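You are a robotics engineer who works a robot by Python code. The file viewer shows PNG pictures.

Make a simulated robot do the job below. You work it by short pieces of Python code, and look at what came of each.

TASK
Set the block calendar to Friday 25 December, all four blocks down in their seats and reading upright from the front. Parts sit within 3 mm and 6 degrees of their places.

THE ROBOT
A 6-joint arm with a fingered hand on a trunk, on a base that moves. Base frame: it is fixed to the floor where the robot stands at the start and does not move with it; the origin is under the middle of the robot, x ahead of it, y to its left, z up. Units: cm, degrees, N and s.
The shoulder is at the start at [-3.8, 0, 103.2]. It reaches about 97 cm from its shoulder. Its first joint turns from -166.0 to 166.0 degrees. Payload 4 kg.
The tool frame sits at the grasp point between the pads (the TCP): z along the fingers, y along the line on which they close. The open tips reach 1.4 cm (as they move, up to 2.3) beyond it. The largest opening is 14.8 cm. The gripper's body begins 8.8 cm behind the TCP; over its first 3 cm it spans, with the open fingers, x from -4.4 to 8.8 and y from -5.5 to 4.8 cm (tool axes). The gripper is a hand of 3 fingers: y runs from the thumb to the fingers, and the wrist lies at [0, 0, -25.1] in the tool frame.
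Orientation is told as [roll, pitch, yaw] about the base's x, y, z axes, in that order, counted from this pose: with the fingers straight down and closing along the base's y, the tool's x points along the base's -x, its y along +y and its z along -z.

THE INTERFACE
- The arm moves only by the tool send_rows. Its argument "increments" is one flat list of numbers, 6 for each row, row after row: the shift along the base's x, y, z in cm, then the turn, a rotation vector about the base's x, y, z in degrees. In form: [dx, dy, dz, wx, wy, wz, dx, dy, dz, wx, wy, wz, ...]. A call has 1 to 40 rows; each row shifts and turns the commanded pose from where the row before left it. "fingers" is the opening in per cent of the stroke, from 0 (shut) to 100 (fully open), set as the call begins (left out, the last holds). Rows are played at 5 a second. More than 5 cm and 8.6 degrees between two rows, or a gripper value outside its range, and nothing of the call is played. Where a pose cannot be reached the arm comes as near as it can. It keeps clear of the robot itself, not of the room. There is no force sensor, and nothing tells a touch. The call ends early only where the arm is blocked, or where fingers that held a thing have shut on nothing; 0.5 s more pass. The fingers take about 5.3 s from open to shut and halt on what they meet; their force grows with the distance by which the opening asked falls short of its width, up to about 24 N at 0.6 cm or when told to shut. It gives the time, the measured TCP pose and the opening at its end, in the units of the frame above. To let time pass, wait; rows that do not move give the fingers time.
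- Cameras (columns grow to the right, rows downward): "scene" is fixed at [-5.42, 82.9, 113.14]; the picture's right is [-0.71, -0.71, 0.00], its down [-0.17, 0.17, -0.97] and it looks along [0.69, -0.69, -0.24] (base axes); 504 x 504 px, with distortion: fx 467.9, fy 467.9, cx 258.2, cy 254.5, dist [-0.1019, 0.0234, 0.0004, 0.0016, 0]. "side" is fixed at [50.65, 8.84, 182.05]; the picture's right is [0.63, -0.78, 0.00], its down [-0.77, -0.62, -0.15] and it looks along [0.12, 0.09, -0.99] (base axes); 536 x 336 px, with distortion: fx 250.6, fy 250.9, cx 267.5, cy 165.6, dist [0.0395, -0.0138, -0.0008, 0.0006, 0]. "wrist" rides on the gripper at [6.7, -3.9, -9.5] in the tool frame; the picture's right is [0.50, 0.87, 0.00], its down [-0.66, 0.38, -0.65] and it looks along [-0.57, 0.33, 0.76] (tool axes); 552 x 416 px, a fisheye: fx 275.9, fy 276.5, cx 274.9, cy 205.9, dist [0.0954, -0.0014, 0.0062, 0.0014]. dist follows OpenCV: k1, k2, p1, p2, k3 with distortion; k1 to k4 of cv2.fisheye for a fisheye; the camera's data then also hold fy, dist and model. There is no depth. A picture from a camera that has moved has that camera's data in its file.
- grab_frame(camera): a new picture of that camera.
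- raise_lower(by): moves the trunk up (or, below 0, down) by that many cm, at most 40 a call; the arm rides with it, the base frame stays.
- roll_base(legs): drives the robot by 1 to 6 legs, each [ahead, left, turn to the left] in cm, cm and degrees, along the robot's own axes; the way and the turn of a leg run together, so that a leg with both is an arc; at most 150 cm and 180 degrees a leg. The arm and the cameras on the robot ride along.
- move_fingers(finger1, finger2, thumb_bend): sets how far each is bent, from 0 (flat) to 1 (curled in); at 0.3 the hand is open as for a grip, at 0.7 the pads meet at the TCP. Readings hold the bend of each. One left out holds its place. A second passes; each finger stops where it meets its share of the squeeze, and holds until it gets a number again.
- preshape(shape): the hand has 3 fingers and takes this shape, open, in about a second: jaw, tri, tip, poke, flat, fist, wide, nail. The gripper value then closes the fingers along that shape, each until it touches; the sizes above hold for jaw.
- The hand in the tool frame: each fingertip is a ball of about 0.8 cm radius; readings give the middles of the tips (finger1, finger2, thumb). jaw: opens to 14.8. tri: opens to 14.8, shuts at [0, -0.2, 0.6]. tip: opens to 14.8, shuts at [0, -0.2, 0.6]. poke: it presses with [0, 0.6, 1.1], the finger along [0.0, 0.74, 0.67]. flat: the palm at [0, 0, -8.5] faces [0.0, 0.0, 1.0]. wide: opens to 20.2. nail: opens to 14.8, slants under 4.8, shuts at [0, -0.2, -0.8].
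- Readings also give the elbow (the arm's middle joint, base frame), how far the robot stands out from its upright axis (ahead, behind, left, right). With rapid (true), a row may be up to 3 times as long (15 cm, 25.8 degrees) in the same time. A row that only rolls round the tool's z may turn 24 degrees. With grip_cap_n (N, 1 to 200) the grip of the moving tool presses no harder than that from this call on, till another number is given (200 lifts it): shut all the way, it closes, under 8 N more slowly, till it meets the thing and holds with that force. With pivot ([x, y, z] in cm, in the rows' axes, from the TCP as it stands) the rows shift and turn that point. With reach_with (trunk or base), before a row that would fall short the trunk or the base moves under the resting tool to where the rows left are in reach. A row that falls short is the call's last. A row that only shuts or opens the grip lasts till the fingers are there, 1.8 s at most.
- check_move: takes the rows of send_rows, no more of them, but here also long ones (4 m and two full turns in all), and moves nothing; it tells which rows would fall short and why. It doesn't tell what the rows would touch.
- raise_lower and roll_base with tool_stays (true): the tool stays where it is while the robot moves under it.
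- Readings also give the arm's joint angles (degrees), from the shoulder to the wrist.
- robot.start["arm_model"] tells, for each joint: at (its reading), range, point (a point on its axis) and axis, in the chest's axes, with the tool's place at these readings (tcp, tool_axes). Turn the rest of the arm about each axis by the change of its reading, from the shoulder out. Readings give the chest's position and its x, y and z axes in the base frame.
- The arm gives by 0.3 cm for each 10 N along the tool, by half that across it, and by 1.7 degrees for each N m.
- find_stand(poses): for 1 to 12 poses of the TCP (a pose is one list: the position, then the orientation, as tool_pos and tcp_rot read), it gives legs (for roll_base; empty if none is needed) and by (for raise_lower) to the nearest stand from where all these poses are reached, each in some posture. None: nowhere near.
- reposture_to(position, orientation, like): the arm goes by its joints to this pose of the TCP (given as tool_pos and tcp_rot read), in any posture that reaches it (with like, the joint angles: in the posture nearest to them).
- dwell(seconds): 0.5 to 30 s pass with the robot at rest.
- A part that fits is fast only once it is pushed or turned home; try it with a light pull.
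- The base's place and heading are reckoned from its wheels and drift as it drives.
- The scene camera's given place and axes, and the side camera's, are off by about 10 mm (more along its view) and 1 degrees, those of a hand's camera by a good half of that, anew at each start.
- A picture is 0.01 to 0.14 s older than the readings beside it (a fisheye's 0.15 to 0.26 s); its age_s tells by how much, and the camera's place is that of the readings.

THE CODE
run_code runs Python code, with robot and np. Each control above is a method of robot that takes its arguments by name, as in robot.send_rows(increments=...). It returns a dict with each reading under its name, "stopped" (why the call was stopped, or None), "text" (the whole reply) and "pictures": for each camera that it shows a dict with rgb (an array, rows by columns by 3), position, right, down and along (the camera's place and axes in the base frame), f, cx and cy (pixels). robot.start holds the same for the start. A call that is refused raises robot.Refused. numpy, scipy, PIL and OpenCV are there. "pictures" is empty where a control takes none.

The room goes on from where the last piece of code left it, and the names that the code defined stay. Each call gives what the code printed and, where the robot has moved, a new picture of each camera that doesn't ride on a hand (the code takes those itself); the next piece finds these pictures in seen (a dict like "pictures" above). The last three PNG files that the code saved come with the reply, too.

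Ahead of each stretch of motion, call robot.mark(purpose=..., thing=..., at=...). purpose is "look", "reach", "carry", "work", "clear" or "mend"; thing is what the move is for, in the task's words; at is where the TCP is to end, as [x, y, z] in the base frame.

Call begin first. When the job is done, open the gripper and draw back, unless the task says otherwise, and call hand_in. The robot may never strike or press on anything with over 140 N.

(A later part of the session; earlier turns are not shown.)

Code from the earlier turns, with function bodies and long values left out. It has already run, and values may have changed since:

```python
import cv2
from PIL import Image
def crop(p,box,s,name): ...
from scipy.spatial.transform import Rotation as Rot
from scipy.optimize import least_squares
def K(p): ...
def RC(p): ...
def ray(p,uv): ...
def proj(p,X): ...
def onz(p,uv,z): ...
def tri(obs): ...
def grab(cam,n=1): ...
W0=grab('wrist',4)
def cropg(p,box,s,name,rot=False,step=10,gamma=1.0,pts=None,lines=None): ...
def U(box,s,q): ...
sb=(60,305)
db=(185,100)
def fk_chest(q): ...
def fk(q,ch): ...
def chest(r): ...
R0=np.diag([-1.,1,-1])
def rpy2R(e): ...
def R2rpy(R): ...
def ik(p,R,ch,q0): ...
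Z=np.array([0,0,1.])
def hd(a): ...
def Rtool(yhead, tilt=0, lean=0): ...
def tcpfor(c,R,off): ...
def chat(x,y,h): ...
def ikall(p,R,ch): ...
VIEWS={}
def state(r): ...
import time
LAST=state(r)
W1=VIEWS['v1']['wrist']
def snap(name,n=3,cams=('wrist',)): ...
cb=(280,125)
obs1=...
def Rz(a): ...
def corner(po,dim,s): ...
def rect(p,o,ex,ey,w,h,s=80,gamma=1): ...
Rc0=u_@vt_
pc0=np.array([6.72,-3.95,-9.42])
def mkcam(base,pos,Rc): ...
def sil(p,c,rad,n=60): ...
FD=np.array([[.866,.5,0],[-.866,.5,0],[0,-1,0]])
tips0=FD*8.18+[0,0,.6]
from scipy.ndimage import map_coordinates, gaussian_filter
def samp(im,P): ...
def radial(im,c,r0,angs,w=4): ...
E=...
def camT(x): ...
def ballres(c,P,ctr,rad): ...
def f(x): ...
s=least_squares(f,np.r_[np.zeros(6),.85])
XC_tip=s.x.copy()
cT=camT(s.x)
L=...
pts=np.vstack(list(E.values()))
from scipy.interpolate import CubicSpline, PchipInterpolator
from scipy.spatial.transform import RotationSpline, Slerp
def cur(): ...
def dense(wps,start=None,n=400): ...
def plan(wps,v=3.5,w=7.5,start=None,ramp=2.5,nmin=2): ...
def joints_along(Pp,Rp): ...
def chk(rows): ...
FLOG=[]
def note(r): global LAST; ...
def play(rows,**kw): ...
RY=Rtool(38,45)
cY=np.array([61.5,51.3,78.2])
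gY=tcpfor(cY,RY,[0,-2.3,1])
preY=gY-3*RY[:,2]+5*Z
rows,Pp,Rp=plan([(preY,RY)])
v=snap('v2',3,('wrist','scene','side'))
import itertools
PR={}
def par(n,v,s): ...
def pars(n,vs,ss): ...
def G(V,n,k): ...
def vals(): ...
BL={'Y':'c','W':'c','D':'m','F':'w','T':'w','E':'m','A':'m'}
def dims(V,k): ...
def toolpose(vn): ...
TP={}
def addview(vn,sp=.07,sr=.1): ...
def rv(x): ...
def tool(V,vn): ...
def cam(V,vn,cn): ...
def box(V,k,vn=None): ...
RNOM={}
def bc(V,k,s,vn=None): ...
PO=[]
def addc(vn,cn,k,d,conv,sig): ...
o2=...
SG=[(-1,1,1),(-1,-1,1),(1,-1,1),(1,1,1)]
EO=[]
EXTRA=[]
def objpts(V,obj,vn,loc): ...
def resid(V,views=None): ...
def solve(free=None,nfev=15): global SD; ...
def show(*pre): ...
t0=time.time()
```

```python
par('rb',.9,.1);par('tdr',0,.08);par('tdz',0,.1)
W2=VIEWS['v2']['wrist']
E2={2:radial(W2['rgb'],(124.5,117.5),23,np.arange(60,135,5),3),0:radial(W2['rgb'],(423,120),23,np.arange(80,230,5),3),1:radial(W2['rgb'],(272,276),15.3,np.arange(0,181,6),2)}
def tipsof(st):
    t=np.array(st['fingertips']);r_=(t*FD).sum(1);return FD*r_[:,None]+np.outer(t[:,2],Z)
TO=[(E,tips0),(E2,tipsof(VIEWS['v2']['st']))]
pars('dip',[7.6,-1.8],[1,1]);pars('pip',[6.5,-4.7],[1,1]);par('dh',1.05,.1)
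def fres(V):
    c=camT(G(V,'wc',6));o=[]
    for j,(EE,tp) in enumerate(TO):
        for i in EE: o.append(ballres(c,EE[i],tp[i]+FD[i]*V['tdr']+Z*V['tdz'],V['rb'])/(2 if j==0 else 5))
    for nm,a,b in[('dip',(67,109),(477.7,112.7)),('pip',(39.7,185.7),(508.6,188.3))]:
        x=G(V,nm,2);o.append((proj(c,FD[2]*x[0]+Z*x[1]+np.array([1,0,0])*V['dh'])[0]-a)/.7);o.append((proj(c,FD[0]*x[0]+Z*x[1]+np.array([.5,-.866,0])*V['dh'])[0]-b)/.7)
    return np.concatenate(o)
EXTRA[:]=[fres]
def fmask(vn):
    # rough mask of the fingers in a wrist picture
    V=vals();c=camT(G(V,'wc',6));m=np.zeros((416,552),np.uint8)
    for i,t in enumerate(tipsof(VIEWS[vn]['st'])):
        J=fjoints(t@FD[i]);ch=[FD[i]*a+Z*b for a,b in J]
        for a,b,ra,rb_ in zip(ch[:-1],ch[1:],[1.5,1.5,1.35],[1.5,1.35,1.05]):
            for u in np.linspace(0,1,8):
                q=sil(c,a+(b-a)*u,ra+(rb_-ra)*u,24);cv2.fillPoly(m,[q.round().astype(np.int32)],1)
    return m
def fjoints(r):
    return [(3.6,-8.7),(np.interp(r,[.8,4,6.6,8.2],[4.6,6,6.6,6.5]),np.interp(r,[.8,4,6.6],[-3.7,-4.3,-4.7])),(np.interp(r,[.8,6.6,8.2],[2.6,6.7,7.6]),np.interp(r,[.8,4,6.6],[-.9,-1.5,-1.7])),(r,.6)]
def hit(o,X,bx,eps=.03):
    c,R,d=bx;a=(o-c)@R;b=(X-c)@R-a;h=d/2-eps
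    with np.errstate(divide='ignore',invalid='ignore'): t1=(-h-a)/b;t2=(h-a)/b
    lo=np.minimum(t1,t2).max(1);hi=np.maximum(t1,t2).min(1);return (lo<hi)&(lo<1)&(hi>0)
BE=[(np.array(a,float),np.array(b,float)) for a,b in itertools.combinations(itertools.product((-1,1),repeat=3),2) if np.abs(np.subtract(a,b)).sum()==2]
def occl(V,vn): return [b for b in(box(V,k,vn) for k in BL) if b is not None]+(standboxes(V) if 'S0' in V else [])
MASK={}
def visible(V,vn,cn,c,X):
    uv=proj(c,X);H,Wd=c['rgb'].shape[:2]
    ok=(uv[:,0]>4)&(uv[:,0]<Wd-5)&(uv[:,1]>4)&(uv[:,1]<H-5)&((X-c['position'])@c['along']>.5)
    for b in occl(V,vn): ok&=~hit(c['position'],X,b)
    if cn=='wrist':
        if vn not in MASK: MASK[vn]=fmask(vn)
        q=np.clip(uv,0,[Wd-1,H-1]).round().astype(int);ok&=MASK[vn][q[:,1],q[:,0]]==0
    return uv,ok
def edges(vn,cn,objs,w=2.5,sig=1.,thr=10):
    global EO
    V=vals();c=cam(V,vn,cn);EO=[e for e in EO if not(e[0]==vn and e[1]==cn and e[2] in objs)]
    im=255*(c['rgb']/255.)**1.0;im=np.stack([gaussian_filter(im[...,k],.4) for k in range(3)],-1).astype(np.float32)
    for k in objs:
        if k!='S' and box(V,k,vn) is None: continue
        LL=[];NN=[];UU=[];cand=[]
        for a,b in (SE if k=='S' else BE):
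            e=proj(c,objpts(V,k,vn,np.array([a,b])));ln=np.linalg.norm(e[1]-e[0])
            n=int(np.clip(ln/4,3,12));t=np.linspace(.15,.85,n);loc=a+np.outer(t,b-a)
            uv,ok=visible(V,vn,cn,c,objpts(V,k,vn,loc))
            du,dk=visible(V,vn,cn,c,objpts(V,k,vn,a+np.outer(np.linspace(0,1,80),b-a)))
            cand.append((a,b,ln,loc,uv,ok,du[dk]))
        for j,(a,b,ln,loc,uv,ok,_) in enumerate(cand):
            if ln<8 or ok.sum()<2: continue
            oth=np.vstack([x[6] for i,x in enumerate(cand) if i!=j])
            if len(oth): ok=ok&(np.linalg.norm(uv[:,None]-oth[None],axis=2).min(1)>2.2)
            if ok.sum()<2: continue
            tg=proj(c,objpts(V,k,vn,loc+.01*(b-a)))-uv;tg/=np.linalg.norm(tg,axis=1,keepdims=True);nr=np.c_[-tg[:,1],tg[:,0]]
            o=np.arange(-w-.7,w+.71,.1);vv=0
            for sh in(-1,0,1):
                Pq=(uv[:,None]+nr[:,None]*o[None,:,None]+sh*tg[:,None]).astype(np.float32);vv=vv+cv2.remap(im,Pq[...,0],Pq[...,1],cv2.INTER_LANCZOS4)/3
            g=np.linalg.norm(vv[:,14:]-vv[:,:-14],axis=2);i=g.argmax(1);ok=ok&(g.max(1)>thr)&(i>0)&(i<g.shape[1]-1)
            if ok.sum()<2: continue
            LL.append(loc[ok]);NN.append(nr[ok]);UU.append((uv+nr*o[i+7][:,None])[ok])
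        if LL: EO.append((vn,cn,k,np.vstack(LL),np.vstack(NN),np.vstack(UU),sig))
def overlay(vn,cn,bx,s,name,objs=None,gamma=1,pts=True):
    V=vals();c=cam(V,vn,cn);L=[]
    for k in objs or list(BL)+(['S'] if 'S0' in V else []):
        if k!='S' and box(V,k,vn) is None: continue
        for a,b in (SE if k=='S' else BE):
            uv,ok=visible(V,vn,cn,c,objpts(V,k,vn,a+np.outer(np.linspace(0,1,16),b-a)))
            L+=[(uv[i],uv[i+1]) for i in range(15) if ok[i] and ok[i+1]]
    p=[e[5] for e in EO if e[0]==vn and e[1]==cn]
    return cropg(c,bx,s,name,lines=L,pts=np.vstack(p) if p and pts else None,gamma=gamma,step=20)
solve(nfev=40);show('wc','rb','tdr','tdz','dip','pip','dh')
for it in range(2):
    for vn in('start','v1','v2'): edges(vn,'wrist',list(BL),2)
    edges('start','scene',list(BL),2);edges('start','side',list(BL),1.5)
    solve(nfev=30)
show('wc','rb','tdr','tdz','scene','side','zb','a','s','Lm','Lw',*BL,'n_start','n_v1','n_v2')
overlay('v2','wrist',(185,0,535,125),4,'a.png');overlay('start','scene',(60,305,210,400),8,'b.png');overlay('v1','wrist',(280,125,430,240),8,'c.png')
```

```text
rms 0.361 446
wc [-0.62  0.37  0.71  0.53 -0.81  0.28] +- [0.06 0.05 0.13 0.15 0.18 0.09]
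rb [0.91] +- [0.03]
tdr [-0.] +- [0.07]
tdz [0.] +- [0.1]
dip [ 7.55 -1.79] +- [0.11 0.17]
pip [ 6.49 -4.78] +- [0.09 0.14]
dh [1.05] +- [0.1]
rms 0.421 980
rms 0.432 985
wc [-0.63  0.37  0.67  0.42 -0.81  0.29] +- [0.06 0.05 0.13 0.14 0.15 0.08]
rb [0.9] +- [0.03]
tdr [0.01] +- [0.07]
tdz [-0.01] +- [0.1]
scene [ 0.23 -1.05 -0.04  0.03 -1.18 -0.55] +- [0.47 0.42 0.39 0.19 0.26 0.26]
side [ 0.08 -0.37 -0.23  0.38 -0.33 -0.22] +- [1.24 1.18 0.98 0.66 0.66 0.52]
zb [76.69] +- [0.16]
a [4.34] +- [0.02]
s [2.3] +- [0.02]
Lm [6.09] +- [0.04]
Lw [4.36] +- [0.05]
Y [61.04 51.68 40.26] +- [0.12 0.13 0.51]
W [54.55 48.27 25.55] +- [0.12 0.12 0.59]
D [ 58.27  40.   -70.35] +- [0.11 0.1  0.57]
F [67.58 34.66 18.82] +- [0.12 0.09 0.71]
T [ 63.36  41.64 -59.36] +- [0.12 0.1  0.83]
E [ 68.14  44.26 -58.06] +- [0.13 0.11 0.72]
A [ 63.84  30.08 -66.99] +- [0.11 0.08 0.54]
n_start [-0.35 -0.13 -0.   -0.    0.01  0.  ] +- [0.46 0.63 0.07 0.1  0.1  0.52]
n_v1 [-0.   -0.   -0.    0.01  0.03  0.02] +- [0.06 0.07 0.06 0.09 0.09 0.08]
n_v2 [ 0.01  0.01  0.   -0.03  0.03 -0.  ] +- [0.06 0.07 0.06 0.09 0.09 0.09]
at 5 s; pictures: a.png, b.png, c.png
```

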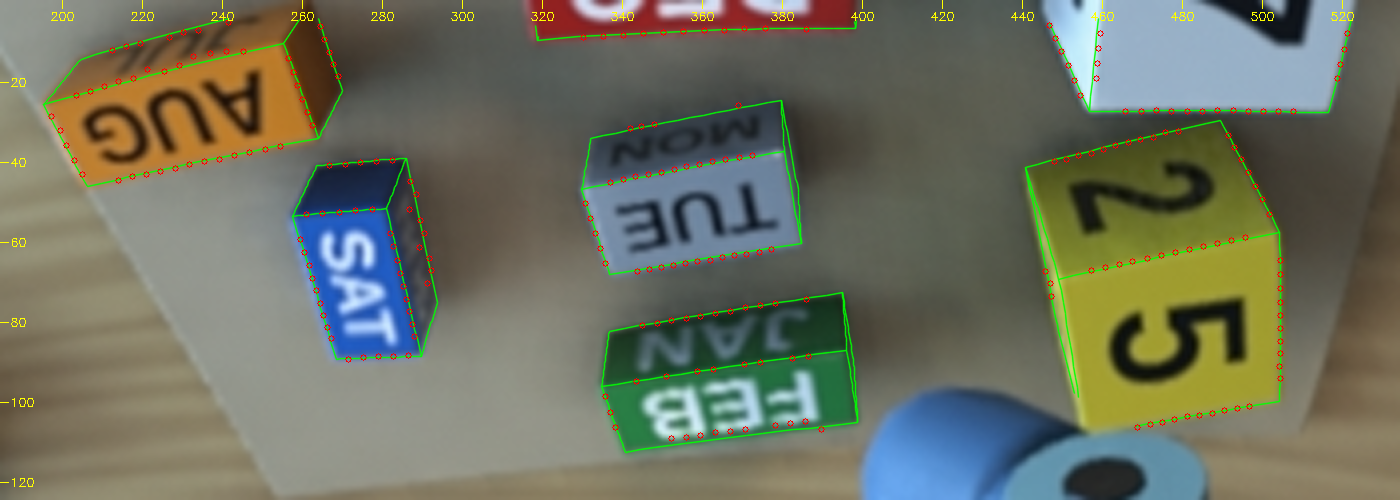

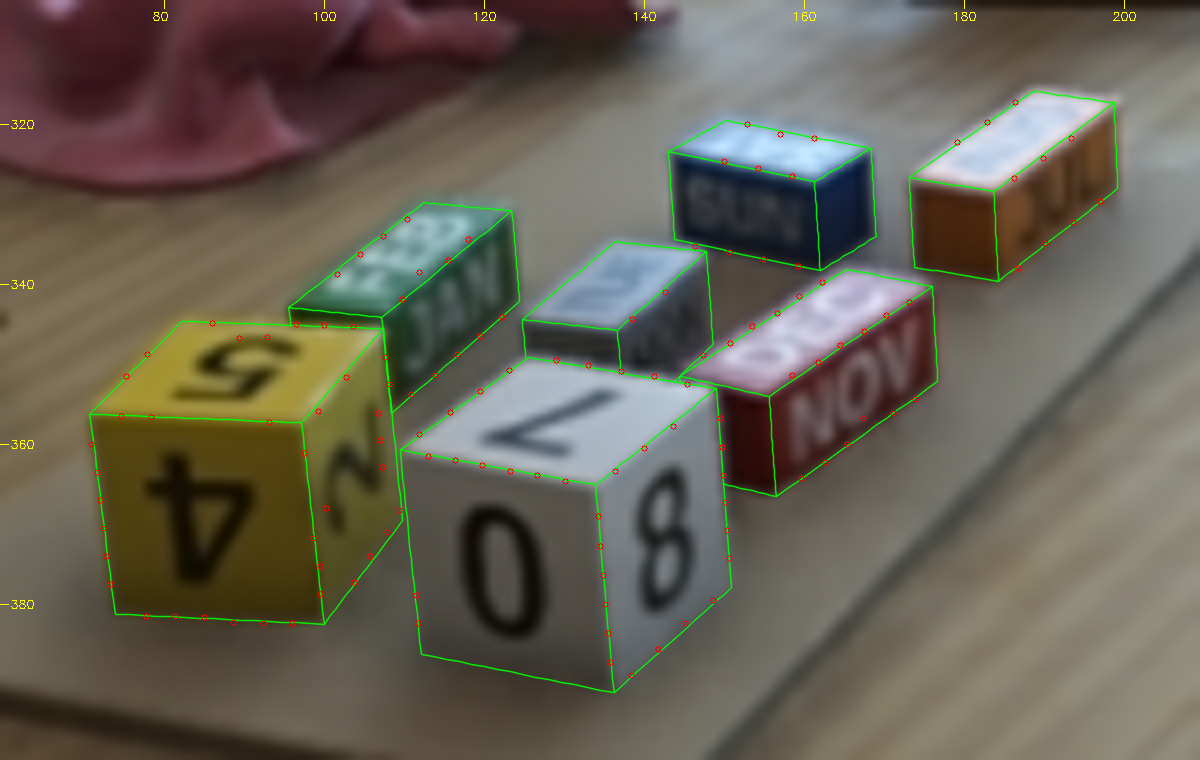

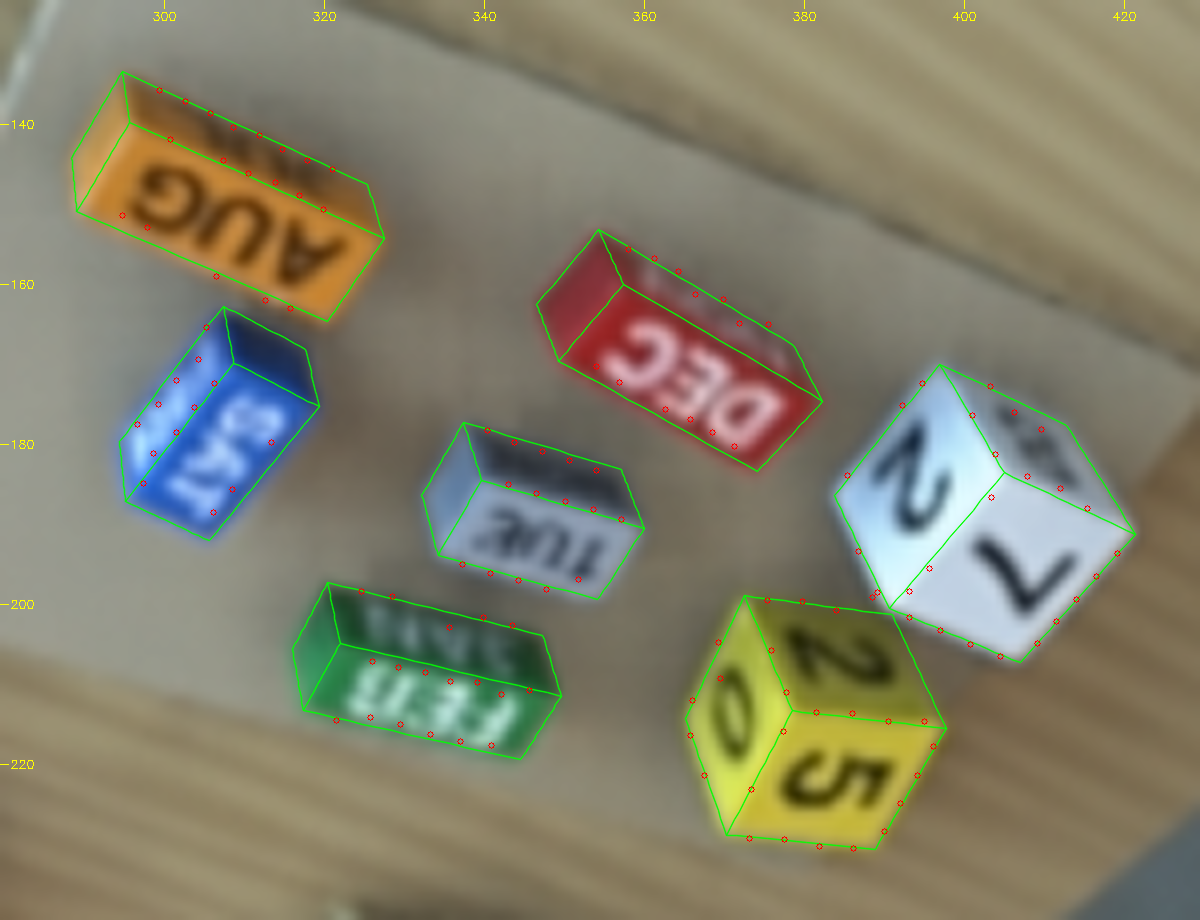

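```python
pars('S',[78.2,9.5,-47.5],[5,5,10]);par('SW',6.15,.5)
pars('sx',[-5.8,-4.95,-1.05,-.7,-.18,.18,4.95,5.8],[.3]*8);pars('sy',[.35,3.05,3.4,4.45,4.8,9.55,9.9],[.3]*7);pars('sz',[1.7,2.15,5.0,5.55],[.3]*4)
def SL(V): return np.r_[-V['SW'],G(V,'sx',8),V['SW']],np.r_[0,G(V,'sy',7)],np.r_[0,G(V,'sz',4)]
def sframe(V): return np.array([V['S0'],V['S1'],V['zt']]),rv([0,0,V['S2']])
def standpts(V,loc):
    loc=np.array(loc,float).reshape(-1,3);o,R=sframe(V)
    return o+np.stack([np.interp(loc[:,k],np.arange(len(l)),l) for k,l in enumerate(SL(V))],1)@R.T
SB=[((0,0,0),(9,7,1)),((0,4,0),(9,7,3)),((0,0,0),(9,1,2)),((0,2,0),(9,3,2)),((0,0,0),(1,3,2)),((3,0,0),(4,3,2)),((8,0,0),(9,3,2)),
((0,4,0),(9,5,4)),((0,6,0),(9,7,4)),((0,4,0),(2,7,4)),((5,4,0),(6,7,4)),((7,4,0),(9,7,4))]
def standboxes(V):
    o,R=sframe(V);out=[]
    for a,b in SB:
        A,B=standpts(V,[a,b]);out.append(((A+B)/2,R,np.abs((B-A)@R)))
    return out
def loop(x0,x1,y0,y1,z): q=[(x0,y0,z),(x1,y0,z),(x1,y1,z),(x0,y1,z)];return [(q[i],q[(i+1)%4]) for i in range(4)]
SE=loop(0,9,0,7,0)+loop(0,9,0,3,2)+loop(0,9,4,7,4)
for z in(1,2): SE+=loop(1,3,1,2,z)+loop(4,8,1,2,z)
for z in(3,4): SE+=loop(2,5,5,6,z)+loop(6,7,5,6,z)
for x in(0,9): SE+=[((x,0,0),(x,0,2)),((x,7,0),(x,7,4)),((x,4,1),(x,4,4)),((x,3,1),(x,4,1))]
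SE+=[((0,4,1),(9,4,1))]
SE=[(np.array(a,float),np.array(b,float)) for a,b in SE]
def adds(vn,cn,d,sig=.8,conv=np.array):
    for l,q in d.items(): PO.append((vn,cn,(lambda V,l=l:standpts(V,l)[0]),conv(q),sig))
adds('start','scene',{(0,7,4):(172.2,282.3),(0,4,4):(195.5,283),(9,4,4):(204.5,268.8),(9,7,4):(183,268.8),(0,0,2):(215.3,297),(9,0,2):(221,282),(0,0,0):(215,305),(0,7,0):(173.2,304.5),(0,4,1):(196.3,298.8),(8,1,2):(218.2,281.6),(8,2,2):(208.3,281.4),(3,1,2):(214.7,289.8),(3,2,2):(204.4,289.6),(7,5,4):(201.2,269.8),(7,6,4):(183.8,269.6),(5,5,4):(197.8,275.5),(5,6,4):(179.8,275.2)})
adds('start','side',{(0,7,4):(289.5,125.2),(9,4,4):(319.3,137),(9,7,4):(318.3,123.5),(0,0,2):(289,150.3),(9,0,2):(318.3,148.7)})
adds('v1','wrist',{(0,7,4):(198.2,183.8),(9,7,4):(129.5,178.2),(9,4,4):(124.3,150),(0,4,4):(197.3,153.5),(9,0,2):(128.7,118),(9,0,0):(132.7,112.8),(0,0,0):(203,116.5),(9,3,2):(132.5,138.5),(7,5,4):(132.6,153),(7,6,4):(136.8,176),(5,5,4):(161,154.5),(5,6,4):(163.5,178.3),(2,6,4):(189,179.8),(3,1,2):(169.6,122.5),(3,2,2):(171,137.3)})
adds('v2','wrist',{(0,0,0):(257,139),(0,0,2):(243,157),(0,7,0):(363,230),(0,7,4):(332,287),(9,7,4):(262,322)},1,lambda q:U((0,0),2,q))
solve(nfev=30)
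for vn,cn in(('v1','wrist'),('v2','wrist'),('start','wrist'),('start','scene')): edges(vn,cn,['S'],1.5,thr=6)
solve(nfev=30)
show('wc','zb','zt','a','s','Lm','Lw','Y','W','S','SW','sx','sy','sz')
overlay('v1','wrist',(115,105,215,190),11,'a.png',gamma=.6);overlay('start','scene',(160,260,235,315),14,'b.png',gamma=.6);
```

```text
rms 0.435 1092
rms 0.426 1222
wc [-0.63  0.36  0.65  0.4  -0.86  0.27] +- [0.06 0.05 0.13 0.13 0.14 0.07]
zb [76.68] +- [0.15]
zt [75.92] +- [0.17]
a [4.35] +- [0.02]
s [2.3] +- [0.02]
Lm [6.09] +- [0.04]
Lw [4.36] +- [0.05]
Y [61.02 51.71 40.32] +- [0.12 0.13 0.51]
W [54.52 48.28 25.72] +- [0.12 0.11 0.58]
S [ 77.56   9.9  -48.01] +- [0.13 0.11 0.28]
SW [6.18] +- [0.05]
sx [-5.8  -4.68 -1.04 -0.7  -0.19  0.18  4.8   5.87] +- [0.3  0.08 0.1  0.3  0.12 0.3  0.12 0.27]
sy [0.59 3.19 3.74 4.16 4.61 9.29 9.93] +- [0.07 0.11 0.21 0.08 0.08 0.1  0.06]
sz [1.63 2.1  5.   5.56] +- [0.17 0.09 0.3  0.06]
at 5 s; pictures: a.png, b.png
```

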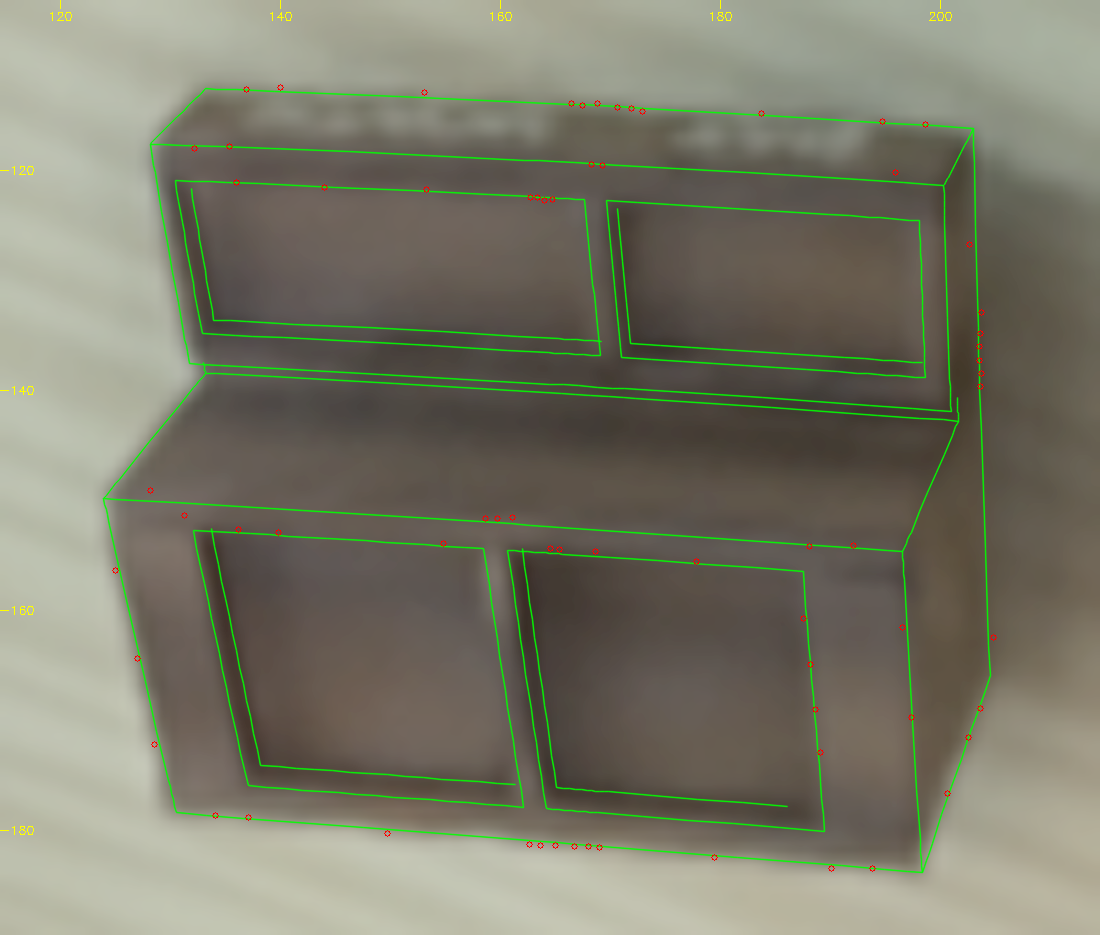

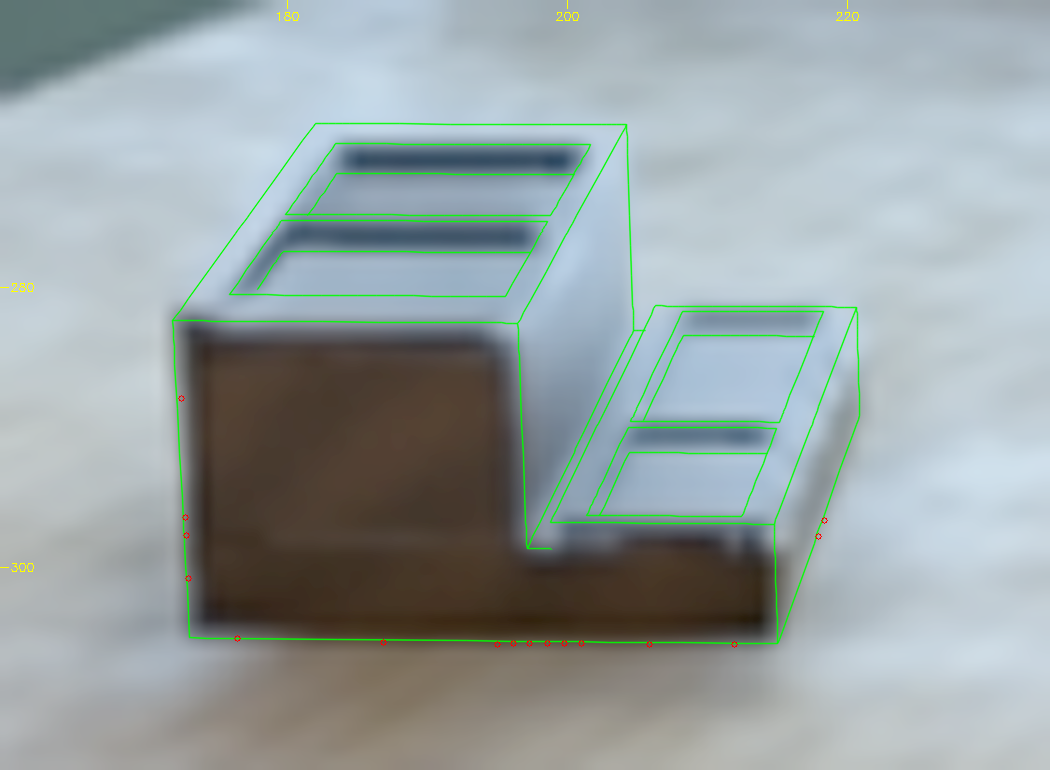

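```python
V=vals();cY,_,_=box(V,'Y');RY=Rtool(V['Y2'],45)
gY=tcpfor(cY,RY,[0,-2.7,1.5]);preY=gY-7*RY[:,2]
robot.mark(purpose='reach',thing='number cube with the 5',at=list(gY))
note(robot.move_fingers(finger1=.673,finger2=.673,thumb_bend=.42))
rows,Pp,Rp=plan([(preY,RY)]);print(Pp)
play(rows);time.sleep(.5)
v=snap('v3',3,('wrist','scene'));crop(v['wrist'],(0,0,552,416),2,'c.png');print(preY,R2rpy(RY))
```

```text
{'stopped': None, 't': 5.8, 'tool_pos': [59.96, 37.71, 96.13], 'tcp_rot': [0.1, -26.1, -22.3], 'finger_gap': 6.12, 'bend': [0.6, 0.6, 0.43], 'fingertips': [[2.16, 1.38, 0.78], [-2.18, 1.29, 0.88], [0.06, -6.04, 0.56]], 'joint angles': [-21.0, 8.3, 0.0, 111.0, -39.4, 44.3, -2.0], 'robot x, y, heading': [18.12, 16.12, 18.2], 'chest position': [11.65, 13.81, 103.78]}
[[59.96 37.71 96.13]
 [59.92 38.65 95.61]
 [59.84 40.77 94.44]
 [59.73 43.7  92.81]
 [59.62 46.64 91.18]
 [59.51 49.58 89.55]
 [59.4  52.52 87.92]
 [59.29 55.46 86.3 ]
 [59.22 57.34 85.25]
 [59.19 58.04 84.86]]
{'stopped': None, 't': 8.0, 'tool_pos': [59.27, 58.02, 84.88], 'tcp_rot': [-0.3, -44.7, -49.4], 'finger_gap': 5.36, 'bend': [0.67, 0.67, 0.43], 'fingertips': [[1.25, 0.69, 0.65], [-1.13, 0.7, 0.57], [0.06, -6.04, 0.56]], 'joint angles': [-41.8, 53.3, 0.0, 61.0, -48.9, 82.3, 38.2], 'robot x, y, heading': [18.12, 16.11, 18.2], 'chest position': [11.65, 13.81, 103.78]}
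[59.19 58.04 84.86] [  0.   -45.   -49.68]
at 8 s; pictures: scene, side, c.png
```

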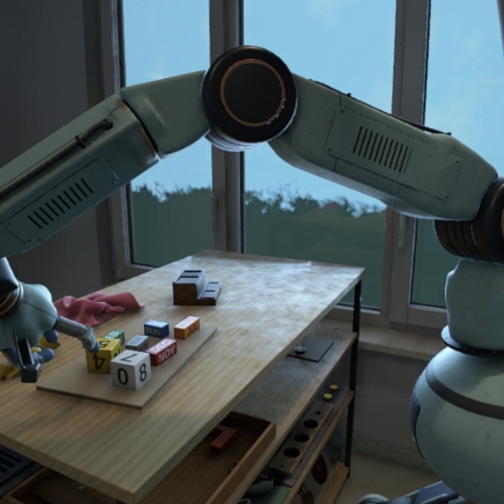

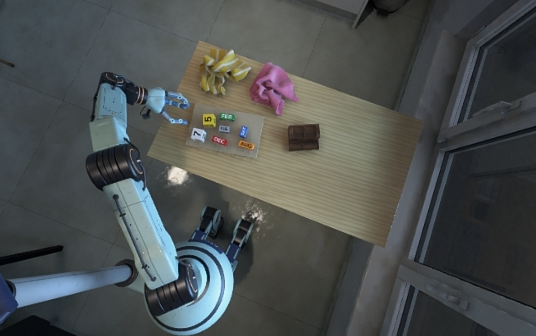

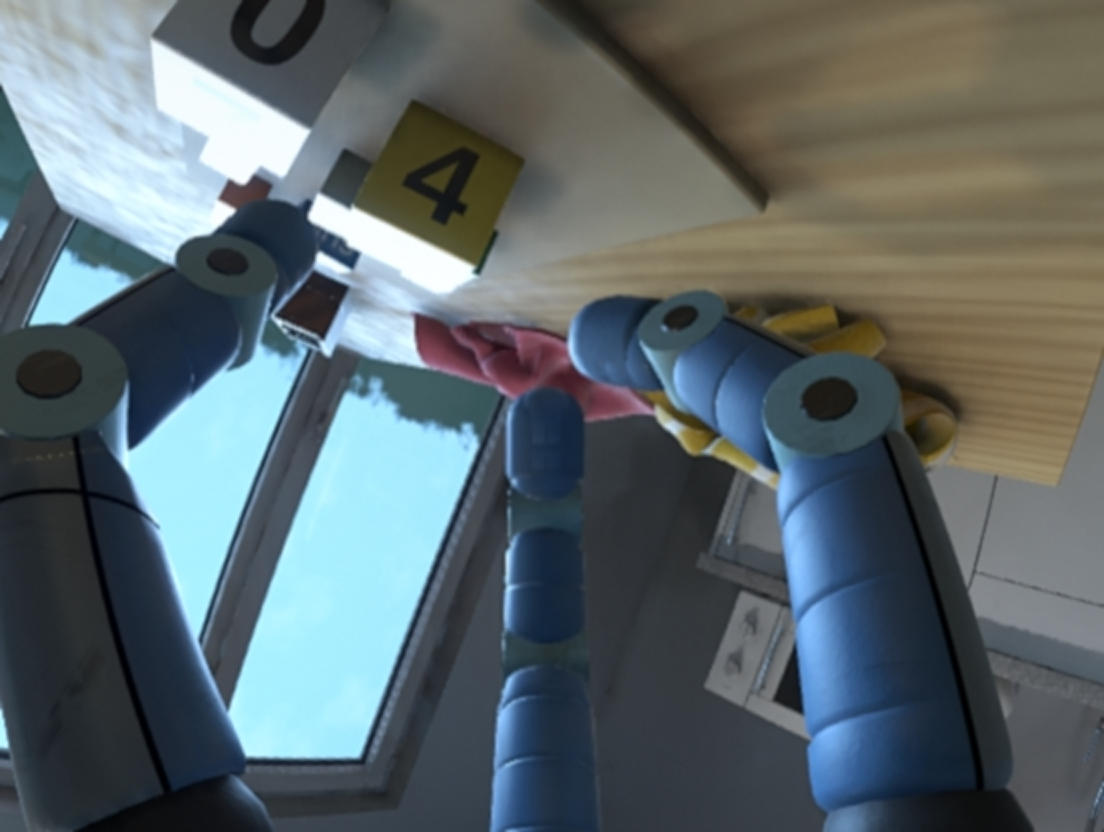

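```python
VIEWS['v3']['side']=grab('side',3);addview('v3')
overlay('v3','wrist',(60,0,300,190),5,'a.png',gamma=.7);overlay('v3','scene',(60,260,230,400),7,'b.png');overlay('v3','side',(180,100,330,165),8,'c.png');
cT=camT(G(vals(),'wc',6))
def disc(i,uv):
    n={2:np.array([1.,0,0]),0:np.array([.5,-.866,0])}[i];d=ray(cT,uv)[0];t=(1.05-cT['position']@n)/(d@n);X=cT['position']+t*d;return np.array([X@FD[i],X[2]])
for nm,i,a,b in[('6.49',2,(199,248),(40,374)),('6.66',0,(921,240),(1041,379)),('6.04',2,(227,261),(49,374)),('1.4',0,(680,317),(829,397))]:
    print(nm,disc(i,U((0,0),2,a)),disc(i,U((0,0),2,b)))
```

```text
6.49 [ 6.47 -1.85] [ 6.77 -5.03]
6.66 [ 6.97 -1.81] [ 6.69 -4.97]
6.04 [ 6.   -1.86] [ 6.69 -4.98]
1.4 [ 3.11 -1.14] [ 4.5 -4. ]
at 8 s; pictures: a.png, b.png, c.png
```

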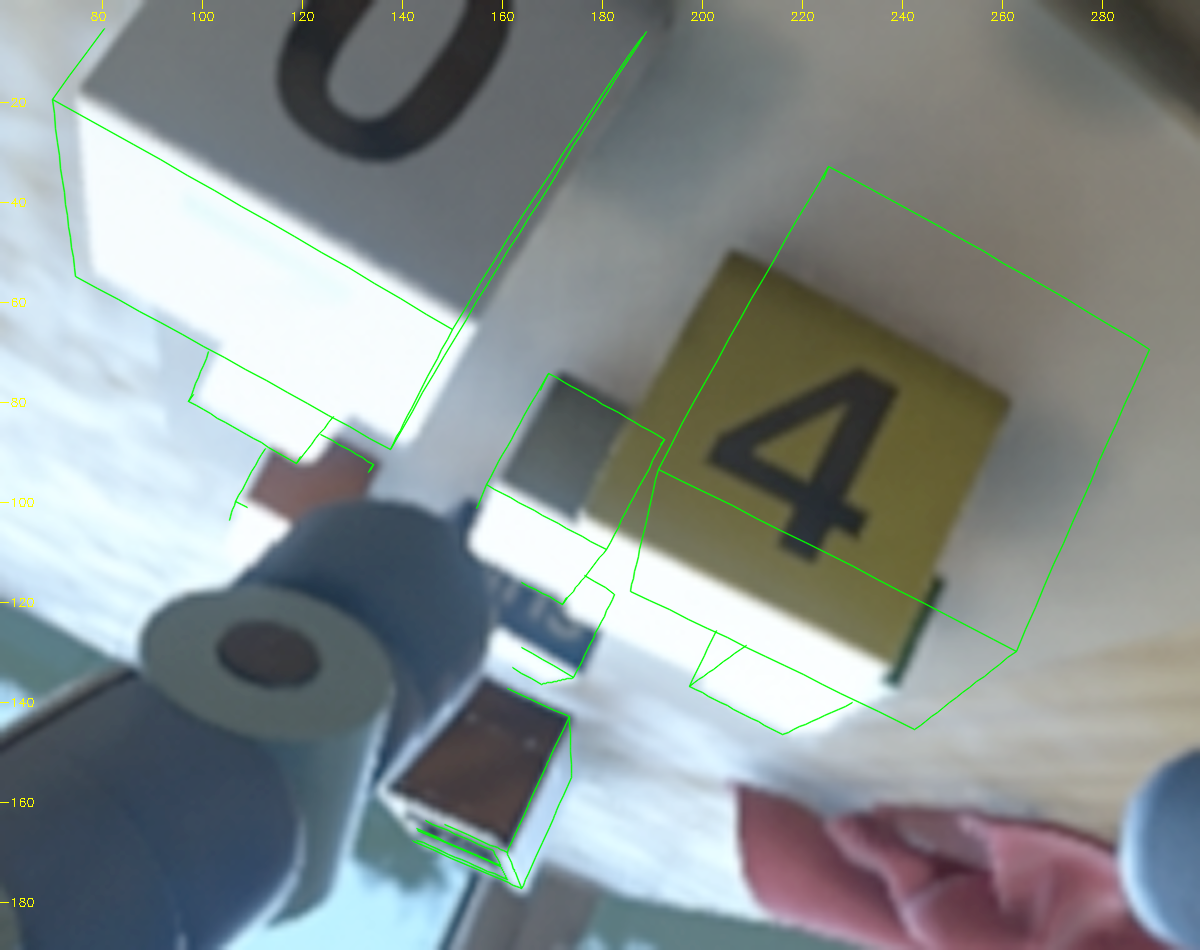

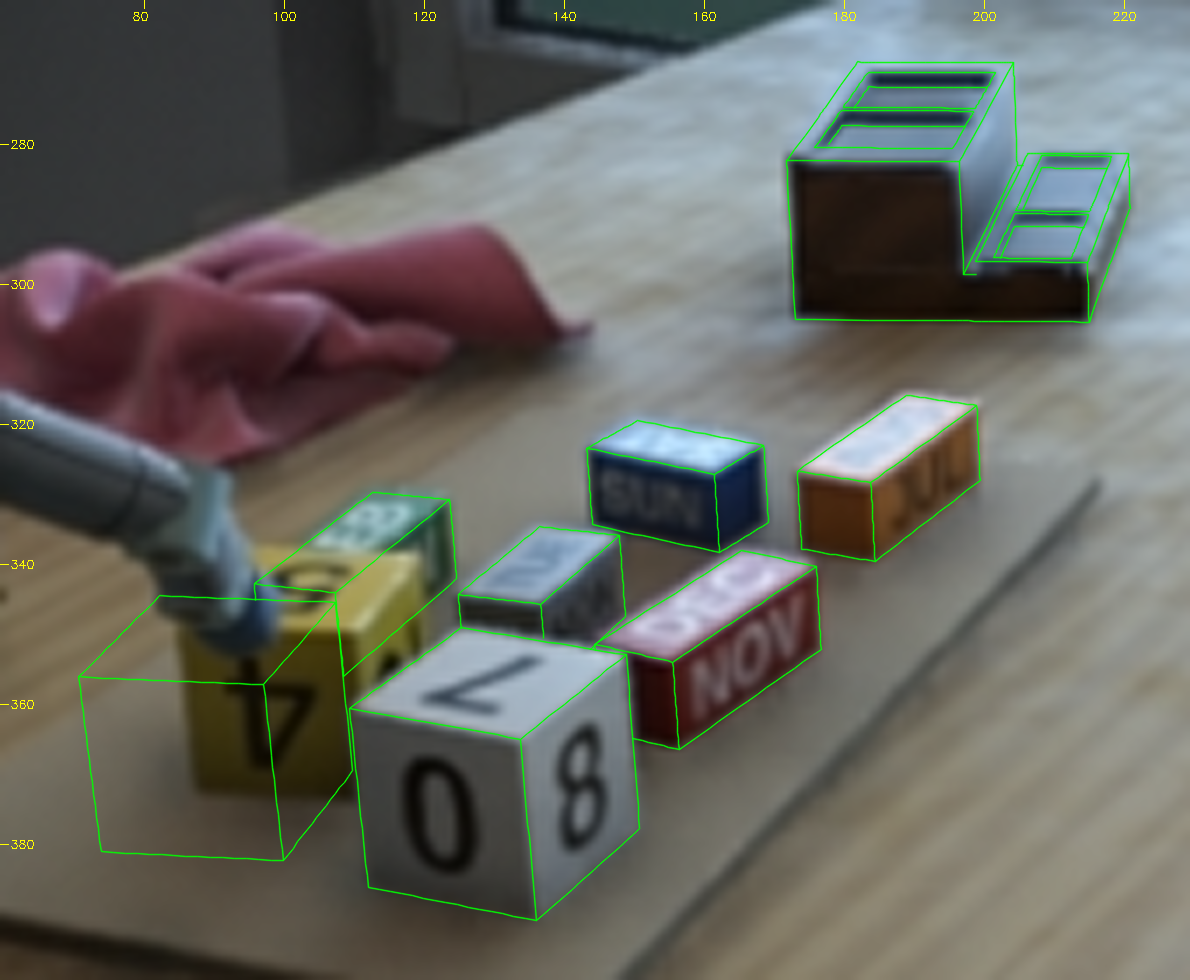

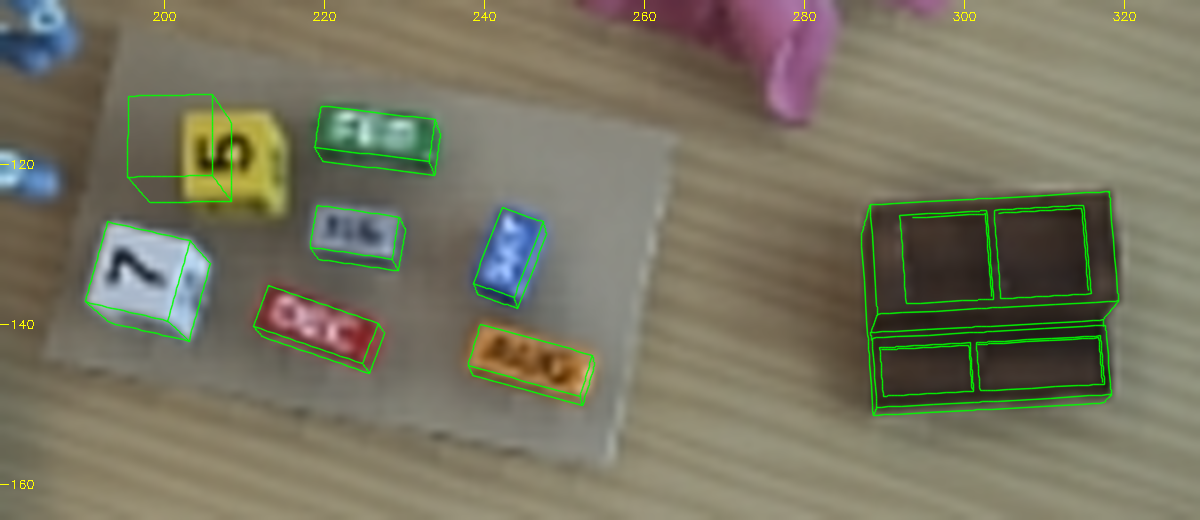

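```python
def fjoints(r):
    rr=[.8,1.4,4,6.04,6.55,8.18]
    return [(3.6,-9),(np.interp(r,rr,[3.9,4.5,6.1,6.69,6.72,6.49]),np.interp(r,rr,[-3.95,-4,-4.6,-4.98,-5,-4.78])),(np.interp(r,rr,[2.6,3.11,4.8,6.05,6.55,7.55]),np.interp(r,rr,[-1.05,-1.14,-1.7,-1.86,-1.85,-1.79])),(r,.6)]
def box(V,k,vn=None):
    st=(VIEWS[vn].get('where',{}) if vn else WHERE).get(k,k)
    d=dims(V,k)
    if st=='gone': return None
    if st not in RNOM:
        x=G(V,st,3);return np.array([x[0],x[1],V['zb']+d[2]/2]),rv([0,0,x[2]]),d
    x=G(V,st,6);Rb=rv(x[3:])@RNOM[st]
    if st.startswith('h_'):
        p,R=tool(V,vn) if vn else cur();return p+R@x[:3],R@Rb,d
    return x[:3],Rb,d
WHERE={'Y':'Yb'};VIEWS['v3']['where']=dict(WHERE);pars('Yb',[62.3,48.8,41],[3,3,10])
addc('v3','wrist','Y',{(-1,1,-1):(733,248),(1,1,-1):(1012,402),(-1,1,1):(582,512),(1,1,1):(888,672)},lambda q:U((60,0),5,q),.6)
addc('v3','wrist','W',{(-1,1,1):(74,92),(1,1,1):(478,322),(-1,-1,1):(90,267),(1,-1,1):(408,443)},lambda q:U((60,0),5,q),.8)
addc('v3','wrist','T',{(-1,-1,-1):(558,370)},lambda q:U((60,0),5,q),.8)
adds('v3','wrist',{(0,7,0):(573,716),(0,7,4):(510,848),(0,4,4):(383,788)},.8,lambda q:U((60,0),5,q))
addc('v3','scene','Y',{(1,1,-1):(195,797),(-1,1,1):(345,630),(-1,-1,1):(420,553)},lambda q:U((60,260),7,q),.7)
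solve(nfev=30);MASK.clear()
edges('v3','wrist',['Y','W'],2);edges('v3','side',['Y'],1.5)
solve(nfev=30)
show('wc','rb','tdr','tdz','zb','zt','a','s','Lm','Lw','Y','Yb','W','D','S','n_v1','n_v2','n_v3')
overlay('v3','wrist',(60,0,300,190),5,'a.png',gamma=.7)
for vn in('v1','v2','v3'):
    s=VIEWS[vn]['st'];w=VIEWS[vn]['wrist'];R2=RC(w).T@Rc0;pf,Rf,_=fk(np.array(s['joint angles']),chest(s))
    print(vn,s['tool_pos'],s['tcp_rot'],w['position']-R2@pc0,R2rpy(R2),pf,R2rpy(Rf))
```

```text
rms 0.431 1261
rms 0.427 1342
wc [-0.63  0.37  0.65  0.38 -0.81  0.27] +- [0.06 0.04 0.12 0.1  0.11 0.07]
rb [0.9] +- [0.03]
tdr [0.01] +- [0.07]
tdz [-0.01] +- [0.09]
zb [76.56] +- [0.09]
zt [75.83] +- [0.12]
a [4.36] +- [0.02]
s [2.31] +- [0.02]
Lm [6.11] +- [0.04]
Lw [4.38] +- [0.04]
Y [61.11 51.79 40.23] +- [0.09 0.09 0.5 ]
Yb [62.14 48.95 39.79] +- [0.1  0.08 1.05]
W [54.59 48.36 25.53] +- [0.09 0.08 0.42]
D [ 58.31  40.07 -70.38] +- [0.09 0.08 0.57]
S [ 77.64   9.84 -48.06] +- [0.11 0.1  0.28]
n_v1 [ 0.01 -0.03  0.01  0.01  0.03 -0.03] +- [0.06 0.06 0.06 0.09 0.09 0.08]
n_v2 [ 0.04  0.04 -0.03 -0.    0.02 -0.01] +- [0.05 0.05 0.05 0.08 0.09 0.08]
n_v3 [-0.05 -0.01  0.03 -0.02  0.03  0.01] +- [0.06 0.06 0.06 0.09 0.09 0.09]
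v1 [57.65, 14.07, 110.04] [0.0, -0.1, 18.1] [ 57.7   14.01 110.02] [-0.02 -0.06 18.15] [ 57.65  14.1  110.03] [ 0.03  0.04 18.25]
v2 [59.96, 37.71, 96.13] [0.0, -26.2, -22.4] [60.02 37.69 96.13] [ -0.03 -26.19 -22.33] [59.93 37.72 96.14] [  0.01 -26.2  -22.29]
v3 [59.27, 58.02, 84.88] [-0.3, -44.7, -49.4] [59.33 58.14 84.79] [ -0.43 -44.82 -49.34] [59.18 58.06 84.86] [ -0.32 -44.81 -49.46]
at 8 s; pictures: a.png
```

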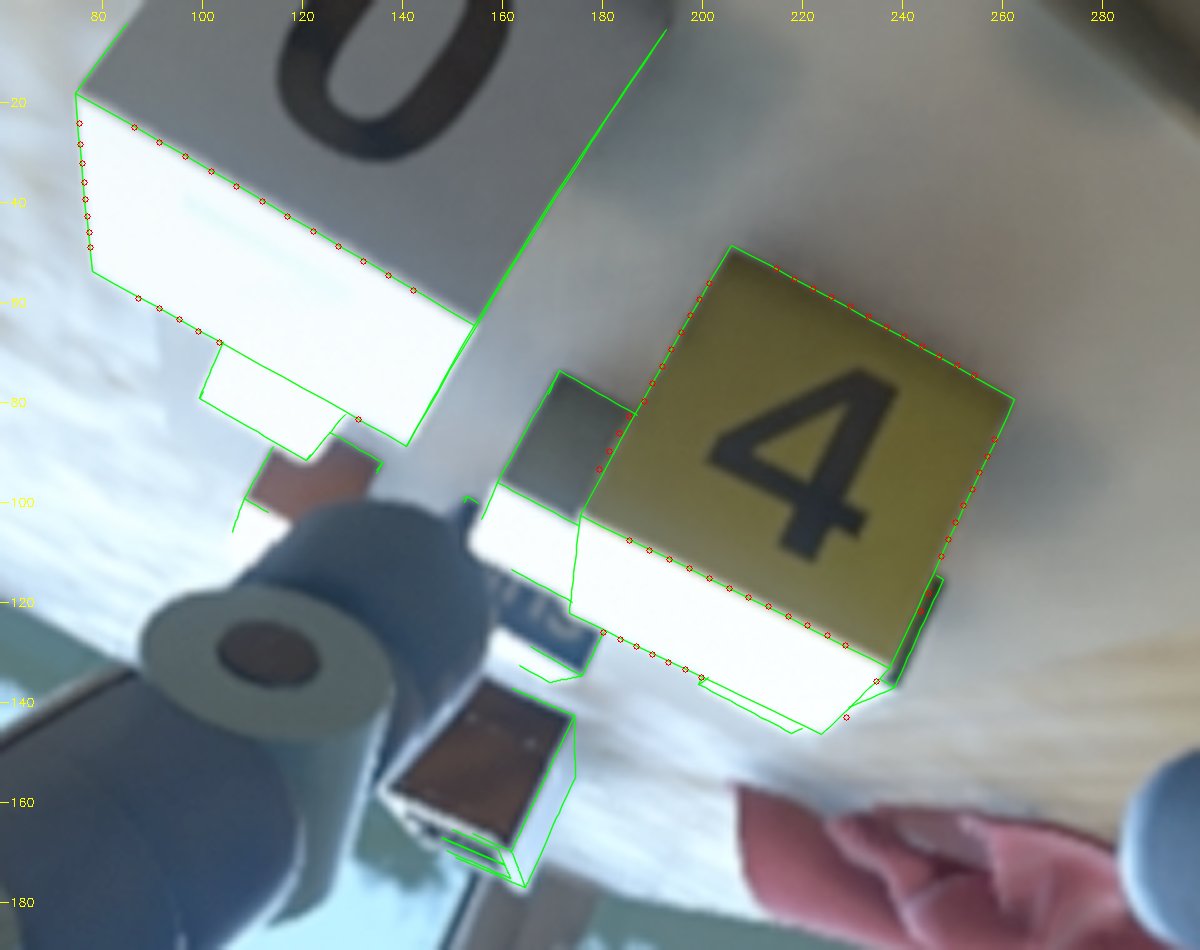

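```python
def handpts(rs):
    P_=[];R_=[];N_=[]
    for i,r_ in enumerate(rs):
        ch=[FD[i]*a+Z*b for a,b in fjoints(r_)]
        for j,(a,b,ra,rb_) in enumerate(zip(ch[:-1],ch[1:],[1.2,1.2,1.05],[1.2,1.05,.88])):
            for u in np.linspace(0,1,8): P_.append(a+(b-a)*u);R_.append(ra+(rb_-ra)*u);N_.append(['f1','f2','th'][i]+'.%d%s'%(j,'t' if j==2 and u>.8 else ''))
    c_=np.array([.866,-.5,0]);s_=np.array([.5,.866,0])
    for a,b in[(8.4,-8.8),(9.7,-10.4),(8.3,-11.7),(7,-10.2)]:
        for w in(-1.1,1.1): P_.append(c_*a+Z*b+s_*w);R_.append(0.);N_.append('cam')
    for a in range(0,360,30):
        for zz,rr in((-9,4.8),(-13,4.5),(-20,5),(-25,7)): P_.append(hd(a)*rr+Z*zz);R_.append(0.);N_.append('body')
    return np.array(P_),np.array(R_),N_
def sdbox(X,b):
    q=np.abs((X-b[0])@b[1])-b[2]/2;return np.linalg.norm(np.maximum(q,0),axis=1)+np.minimum(q.max(1),0)
def clear(poses,rs,skip=(),lim=1.5,extra={}):
    V=vals();P_,R_,N_=handpts(rs);res={}
    obj={k:[box(V,k)] for k in BL if k not in skip and box(V,k) is not None};obj['stand']=standboxes(V)
    obj['board']=[(np.array([64,42,V['zb']-5]),rv([0,0,29]),np.array([20,32,10.]))];obj['table']=[(np.array([70,30,V['zt']-5]),np.eye(3),np.array([200,200,10.]))];obj.update(extra)
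    for j,(p,R) in enumerate(poses):
        X=p+P_@R.T
        for k,bs in obj.items():
            d=np.min([sdbox(X,b) for b in bs],0)-R_
            for g in('f1','f2','th','cam','body'):
                idx=[i for i,n in enumerate(N_) if n.startswith(g)];i=idx[int(d[idx].argmin())]
                if d[i]<min(lim,res.get((k,g),(9,))[0]): res[k,g]=(round(float(d[i]),2),N_[i],j)
    return {k[0]+':'+v[1]:(v[0],v[2]) for k,v in res.items()}
V=vals();cY,_,_=box(V,'Y');RY=Rtool(V['Yb2'],45)
gY=tcpfor(cY,RY,[0,-2.65,1.5]);print(gY)
print(clear([(gY,RY)],[1.38,1.38,6.04]))
for via in(gY-4.5*RY[:,2],gY-2*RY[:,2]+2.8*Z):
    Pd,Rd=dense([(via,RY),(gY,RY)],n=40);print(via,clear(list(zip(Pd,Rd.as_matrix())),[1.38,1.38,6.04]))
```

```text
[63.5  51.46 79.8 ]
{'Y:f1.2t': (0.28, 0), 'Y:f2.2t': (0.28, 0), 'Y:th.2': (0.19, 0), 'W:th.1': (-0.08, 0), 'board:f1.2t': (1.09, 0)}
[61.47 53.91 82.98] {'W:th.1': (-0.08, 39), 'Y:th.2': (0.19, 39), 'Y:f1.2t': (0.21, 34), 'Y:f2.2t': (0.22, 35), 'board:f1.2t': (1.09, 39)}
[62.6  52.55 84.02] {'Y:f1.2t': (0.25, 32), 'Y:th.2': (0.19, 39), 'W:th.1': (-0.08, 39), 'Y:f2.2t': (0.27, 37), 'board:f1.2t': (1.09, 39)}
at 8 s; pictures: none, as the robot has not moved
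```

```python
def seat(V,k):
    l={'Y':[(6,5,3),(7,6,3)],'W':[(2,5,3),(5,6,3)],'D':[(4,1,1),(8,2,1)],'F':[(1,1,1),(3,2,1)]}[k]
    return standpts(V,l).mean(0)+Z*dims(V,k)[2]/2
for tl,du,dz in[(45,.5,.85),(40,.55,.85),(38,.6,.9),(35,.65,.9)]:
    R=Rtool(V['Yb2'],tl);g=tcpfor(cY+du*hd(V['Yb2']+90)+dz*Z,R,[0,-2.65,.6])
    R2=Rtool(V['S2'],tl-90);g2=tcpfor(seat(V,'Y')+du*Z+dz*hd(V['S2']-90),R2,[0,-2.35,.6])
    print(tl,clear([(g,R)],[1.38,1.38,6.04]),clear([(g2,R2)],[1.38,1.38,5.4]),ikall(g2,R2,chest(LAST)))
```

```text
45 {'Y:f1.2t': (0.28, 0), 'Y:f2.2t': (0.28, 0), 'Y:th.2': (0.21, 0), 'W:th.1': (0.07, 0), 'board:f1.2t': (1.3, 0)} {'stand:f2.2t': (0.38, 0), 'stand:th.2t': (1.26, 0)} [array([ 34.59,  44.16,   0.  ,  80.68,  73.08,  44.41, -21.48])]
40 {'Y:f1.2t': (0.28, 0), 'Y:f2.2t': (0.28, 0), 'Y:th.2': (0.22, 0), 'W:th.2': (0.14, 0), 'board:f1.2t': (1.38, 0)} {'stand:f2.2': (0.26, 0), 'stand:th.2t': (1.31, 0)} [array([ 35.67,  44.91,   0.  ,  82.69,  81.58,  46.83, -29.93])]
38 {'Y:f1.2t': (0.28, 0), 'Y:f2.2t': (0.28, 0), 'Y:th.2': (0.22, 0), 'W:th.2': (0.17, 0), 'board:f1.2t': (1.46, 0)} {'stand:f2.2': (0.24, 0), 'stand:th.2t': (1.36, 0)} [array([ 36.11,  45.26,   0.  ,  83.43,  84.65,  48.09, -33.02])]
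35 {'Y:f1.2t': (0.28, 0), 'Y:f2.2t': (0.28, 0), 'Y:th.2': (0.23, 0), 'W:th.2': (0.2, 0)} {'stand:f2.2': (0.18, 0), 'stand:th.2t': (1.4, 0)} [array([ 36.67,  45.95,   0.  ,  84.3 ,  88.91,  50.17, -37.24])]
at 8 s; pictures: none, as the robot has not moved
```

```python
RY=Rtool(V['Yb2'],39);gp=cY+.6*hd(V['Yb2']+90)+.85*Z
gY=tcpfor(gp,RY,[0,-2.42,.6]);via=tcpfor(gp,RY,[0,-2.68,.6+4]);via2=tcpfor(gp,RY,[0,-2.65,.6+1.2])
robot.mark(purpose='reach',thing='number cube with the 5',at=list(gY))
rows,Pp,Rp=plan([(via,RY),(via2,RY),(gY,RY)],v=1.6,w=4,start=(preY,Rtool(40.32,45)));print(Pp,clear(list(zip(Pp,Rp)),[1.38,1.38,6.04]))
play(rows,grip_cap_n=12);CMD=(gY,RY);time.sleep(.5);print(gY,R2rpy(RY))
def look(vn,cams=('wrist','scene','side')):
    v=snap(vn,3,cams);v['where']=dict(WHERE);addview(vn);print(vn,TP[vn][0],R2rpy(TP[vn][1]));return v
v=look('v4');overlay('v4','wrist',(0,0,552,416),2,'c.png');
```

```text
[[59.19 58.04 84.86]
 [59.41 57.65 84.82]
 [59.89 56.76 84.68]
 [60.57 55.56 84.34]
 [61.26 54.42 83.85]
 [61.95 53.38 83.19]
 [62.57 52.63 82.17]
 [63.06 51.99 81.01]
 [63.31 51.47 80.31]
 [63.38 51.25 80.06]] {'Y:th.2': (0.3, 7), 'W:th.2': (-0.07, 9), 'Y:f1.2t': (0.05, 9), 'Y:f2.2t': (0.05, 9), 'board:f1.2t': (1.4, 9)}
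{'stopped': None, 't': 10.2, 'tool_pos': [63.37, 51.18, 80.12], 'tcp_rot': [-0.4, -38.8, -50.2], 'finger_gap': 5.33, 'bend': [0.67, 0.67, 0.43], 'fingertips': [[1.25, 0.69, 0.65], [-1.13, 0.7, 0.57], [0.06, -6.04, 0.56]], 'joint angles': [-33.2, 49.5, 0.0, 72.9, -48.0, 68.0, 38.5], 'robot x, y, heading': [18.12, 16.12, 18.2], 'chest position': [11.66, 13.81, 103.78]}
[63.38 51.25 80.06] [  0.   -39.   -50.21]
v4 [63.42 51.22 80.09] [ -0.41 -38.79 -50.17]
at 10 s; pictures: scene, side, c.png
```

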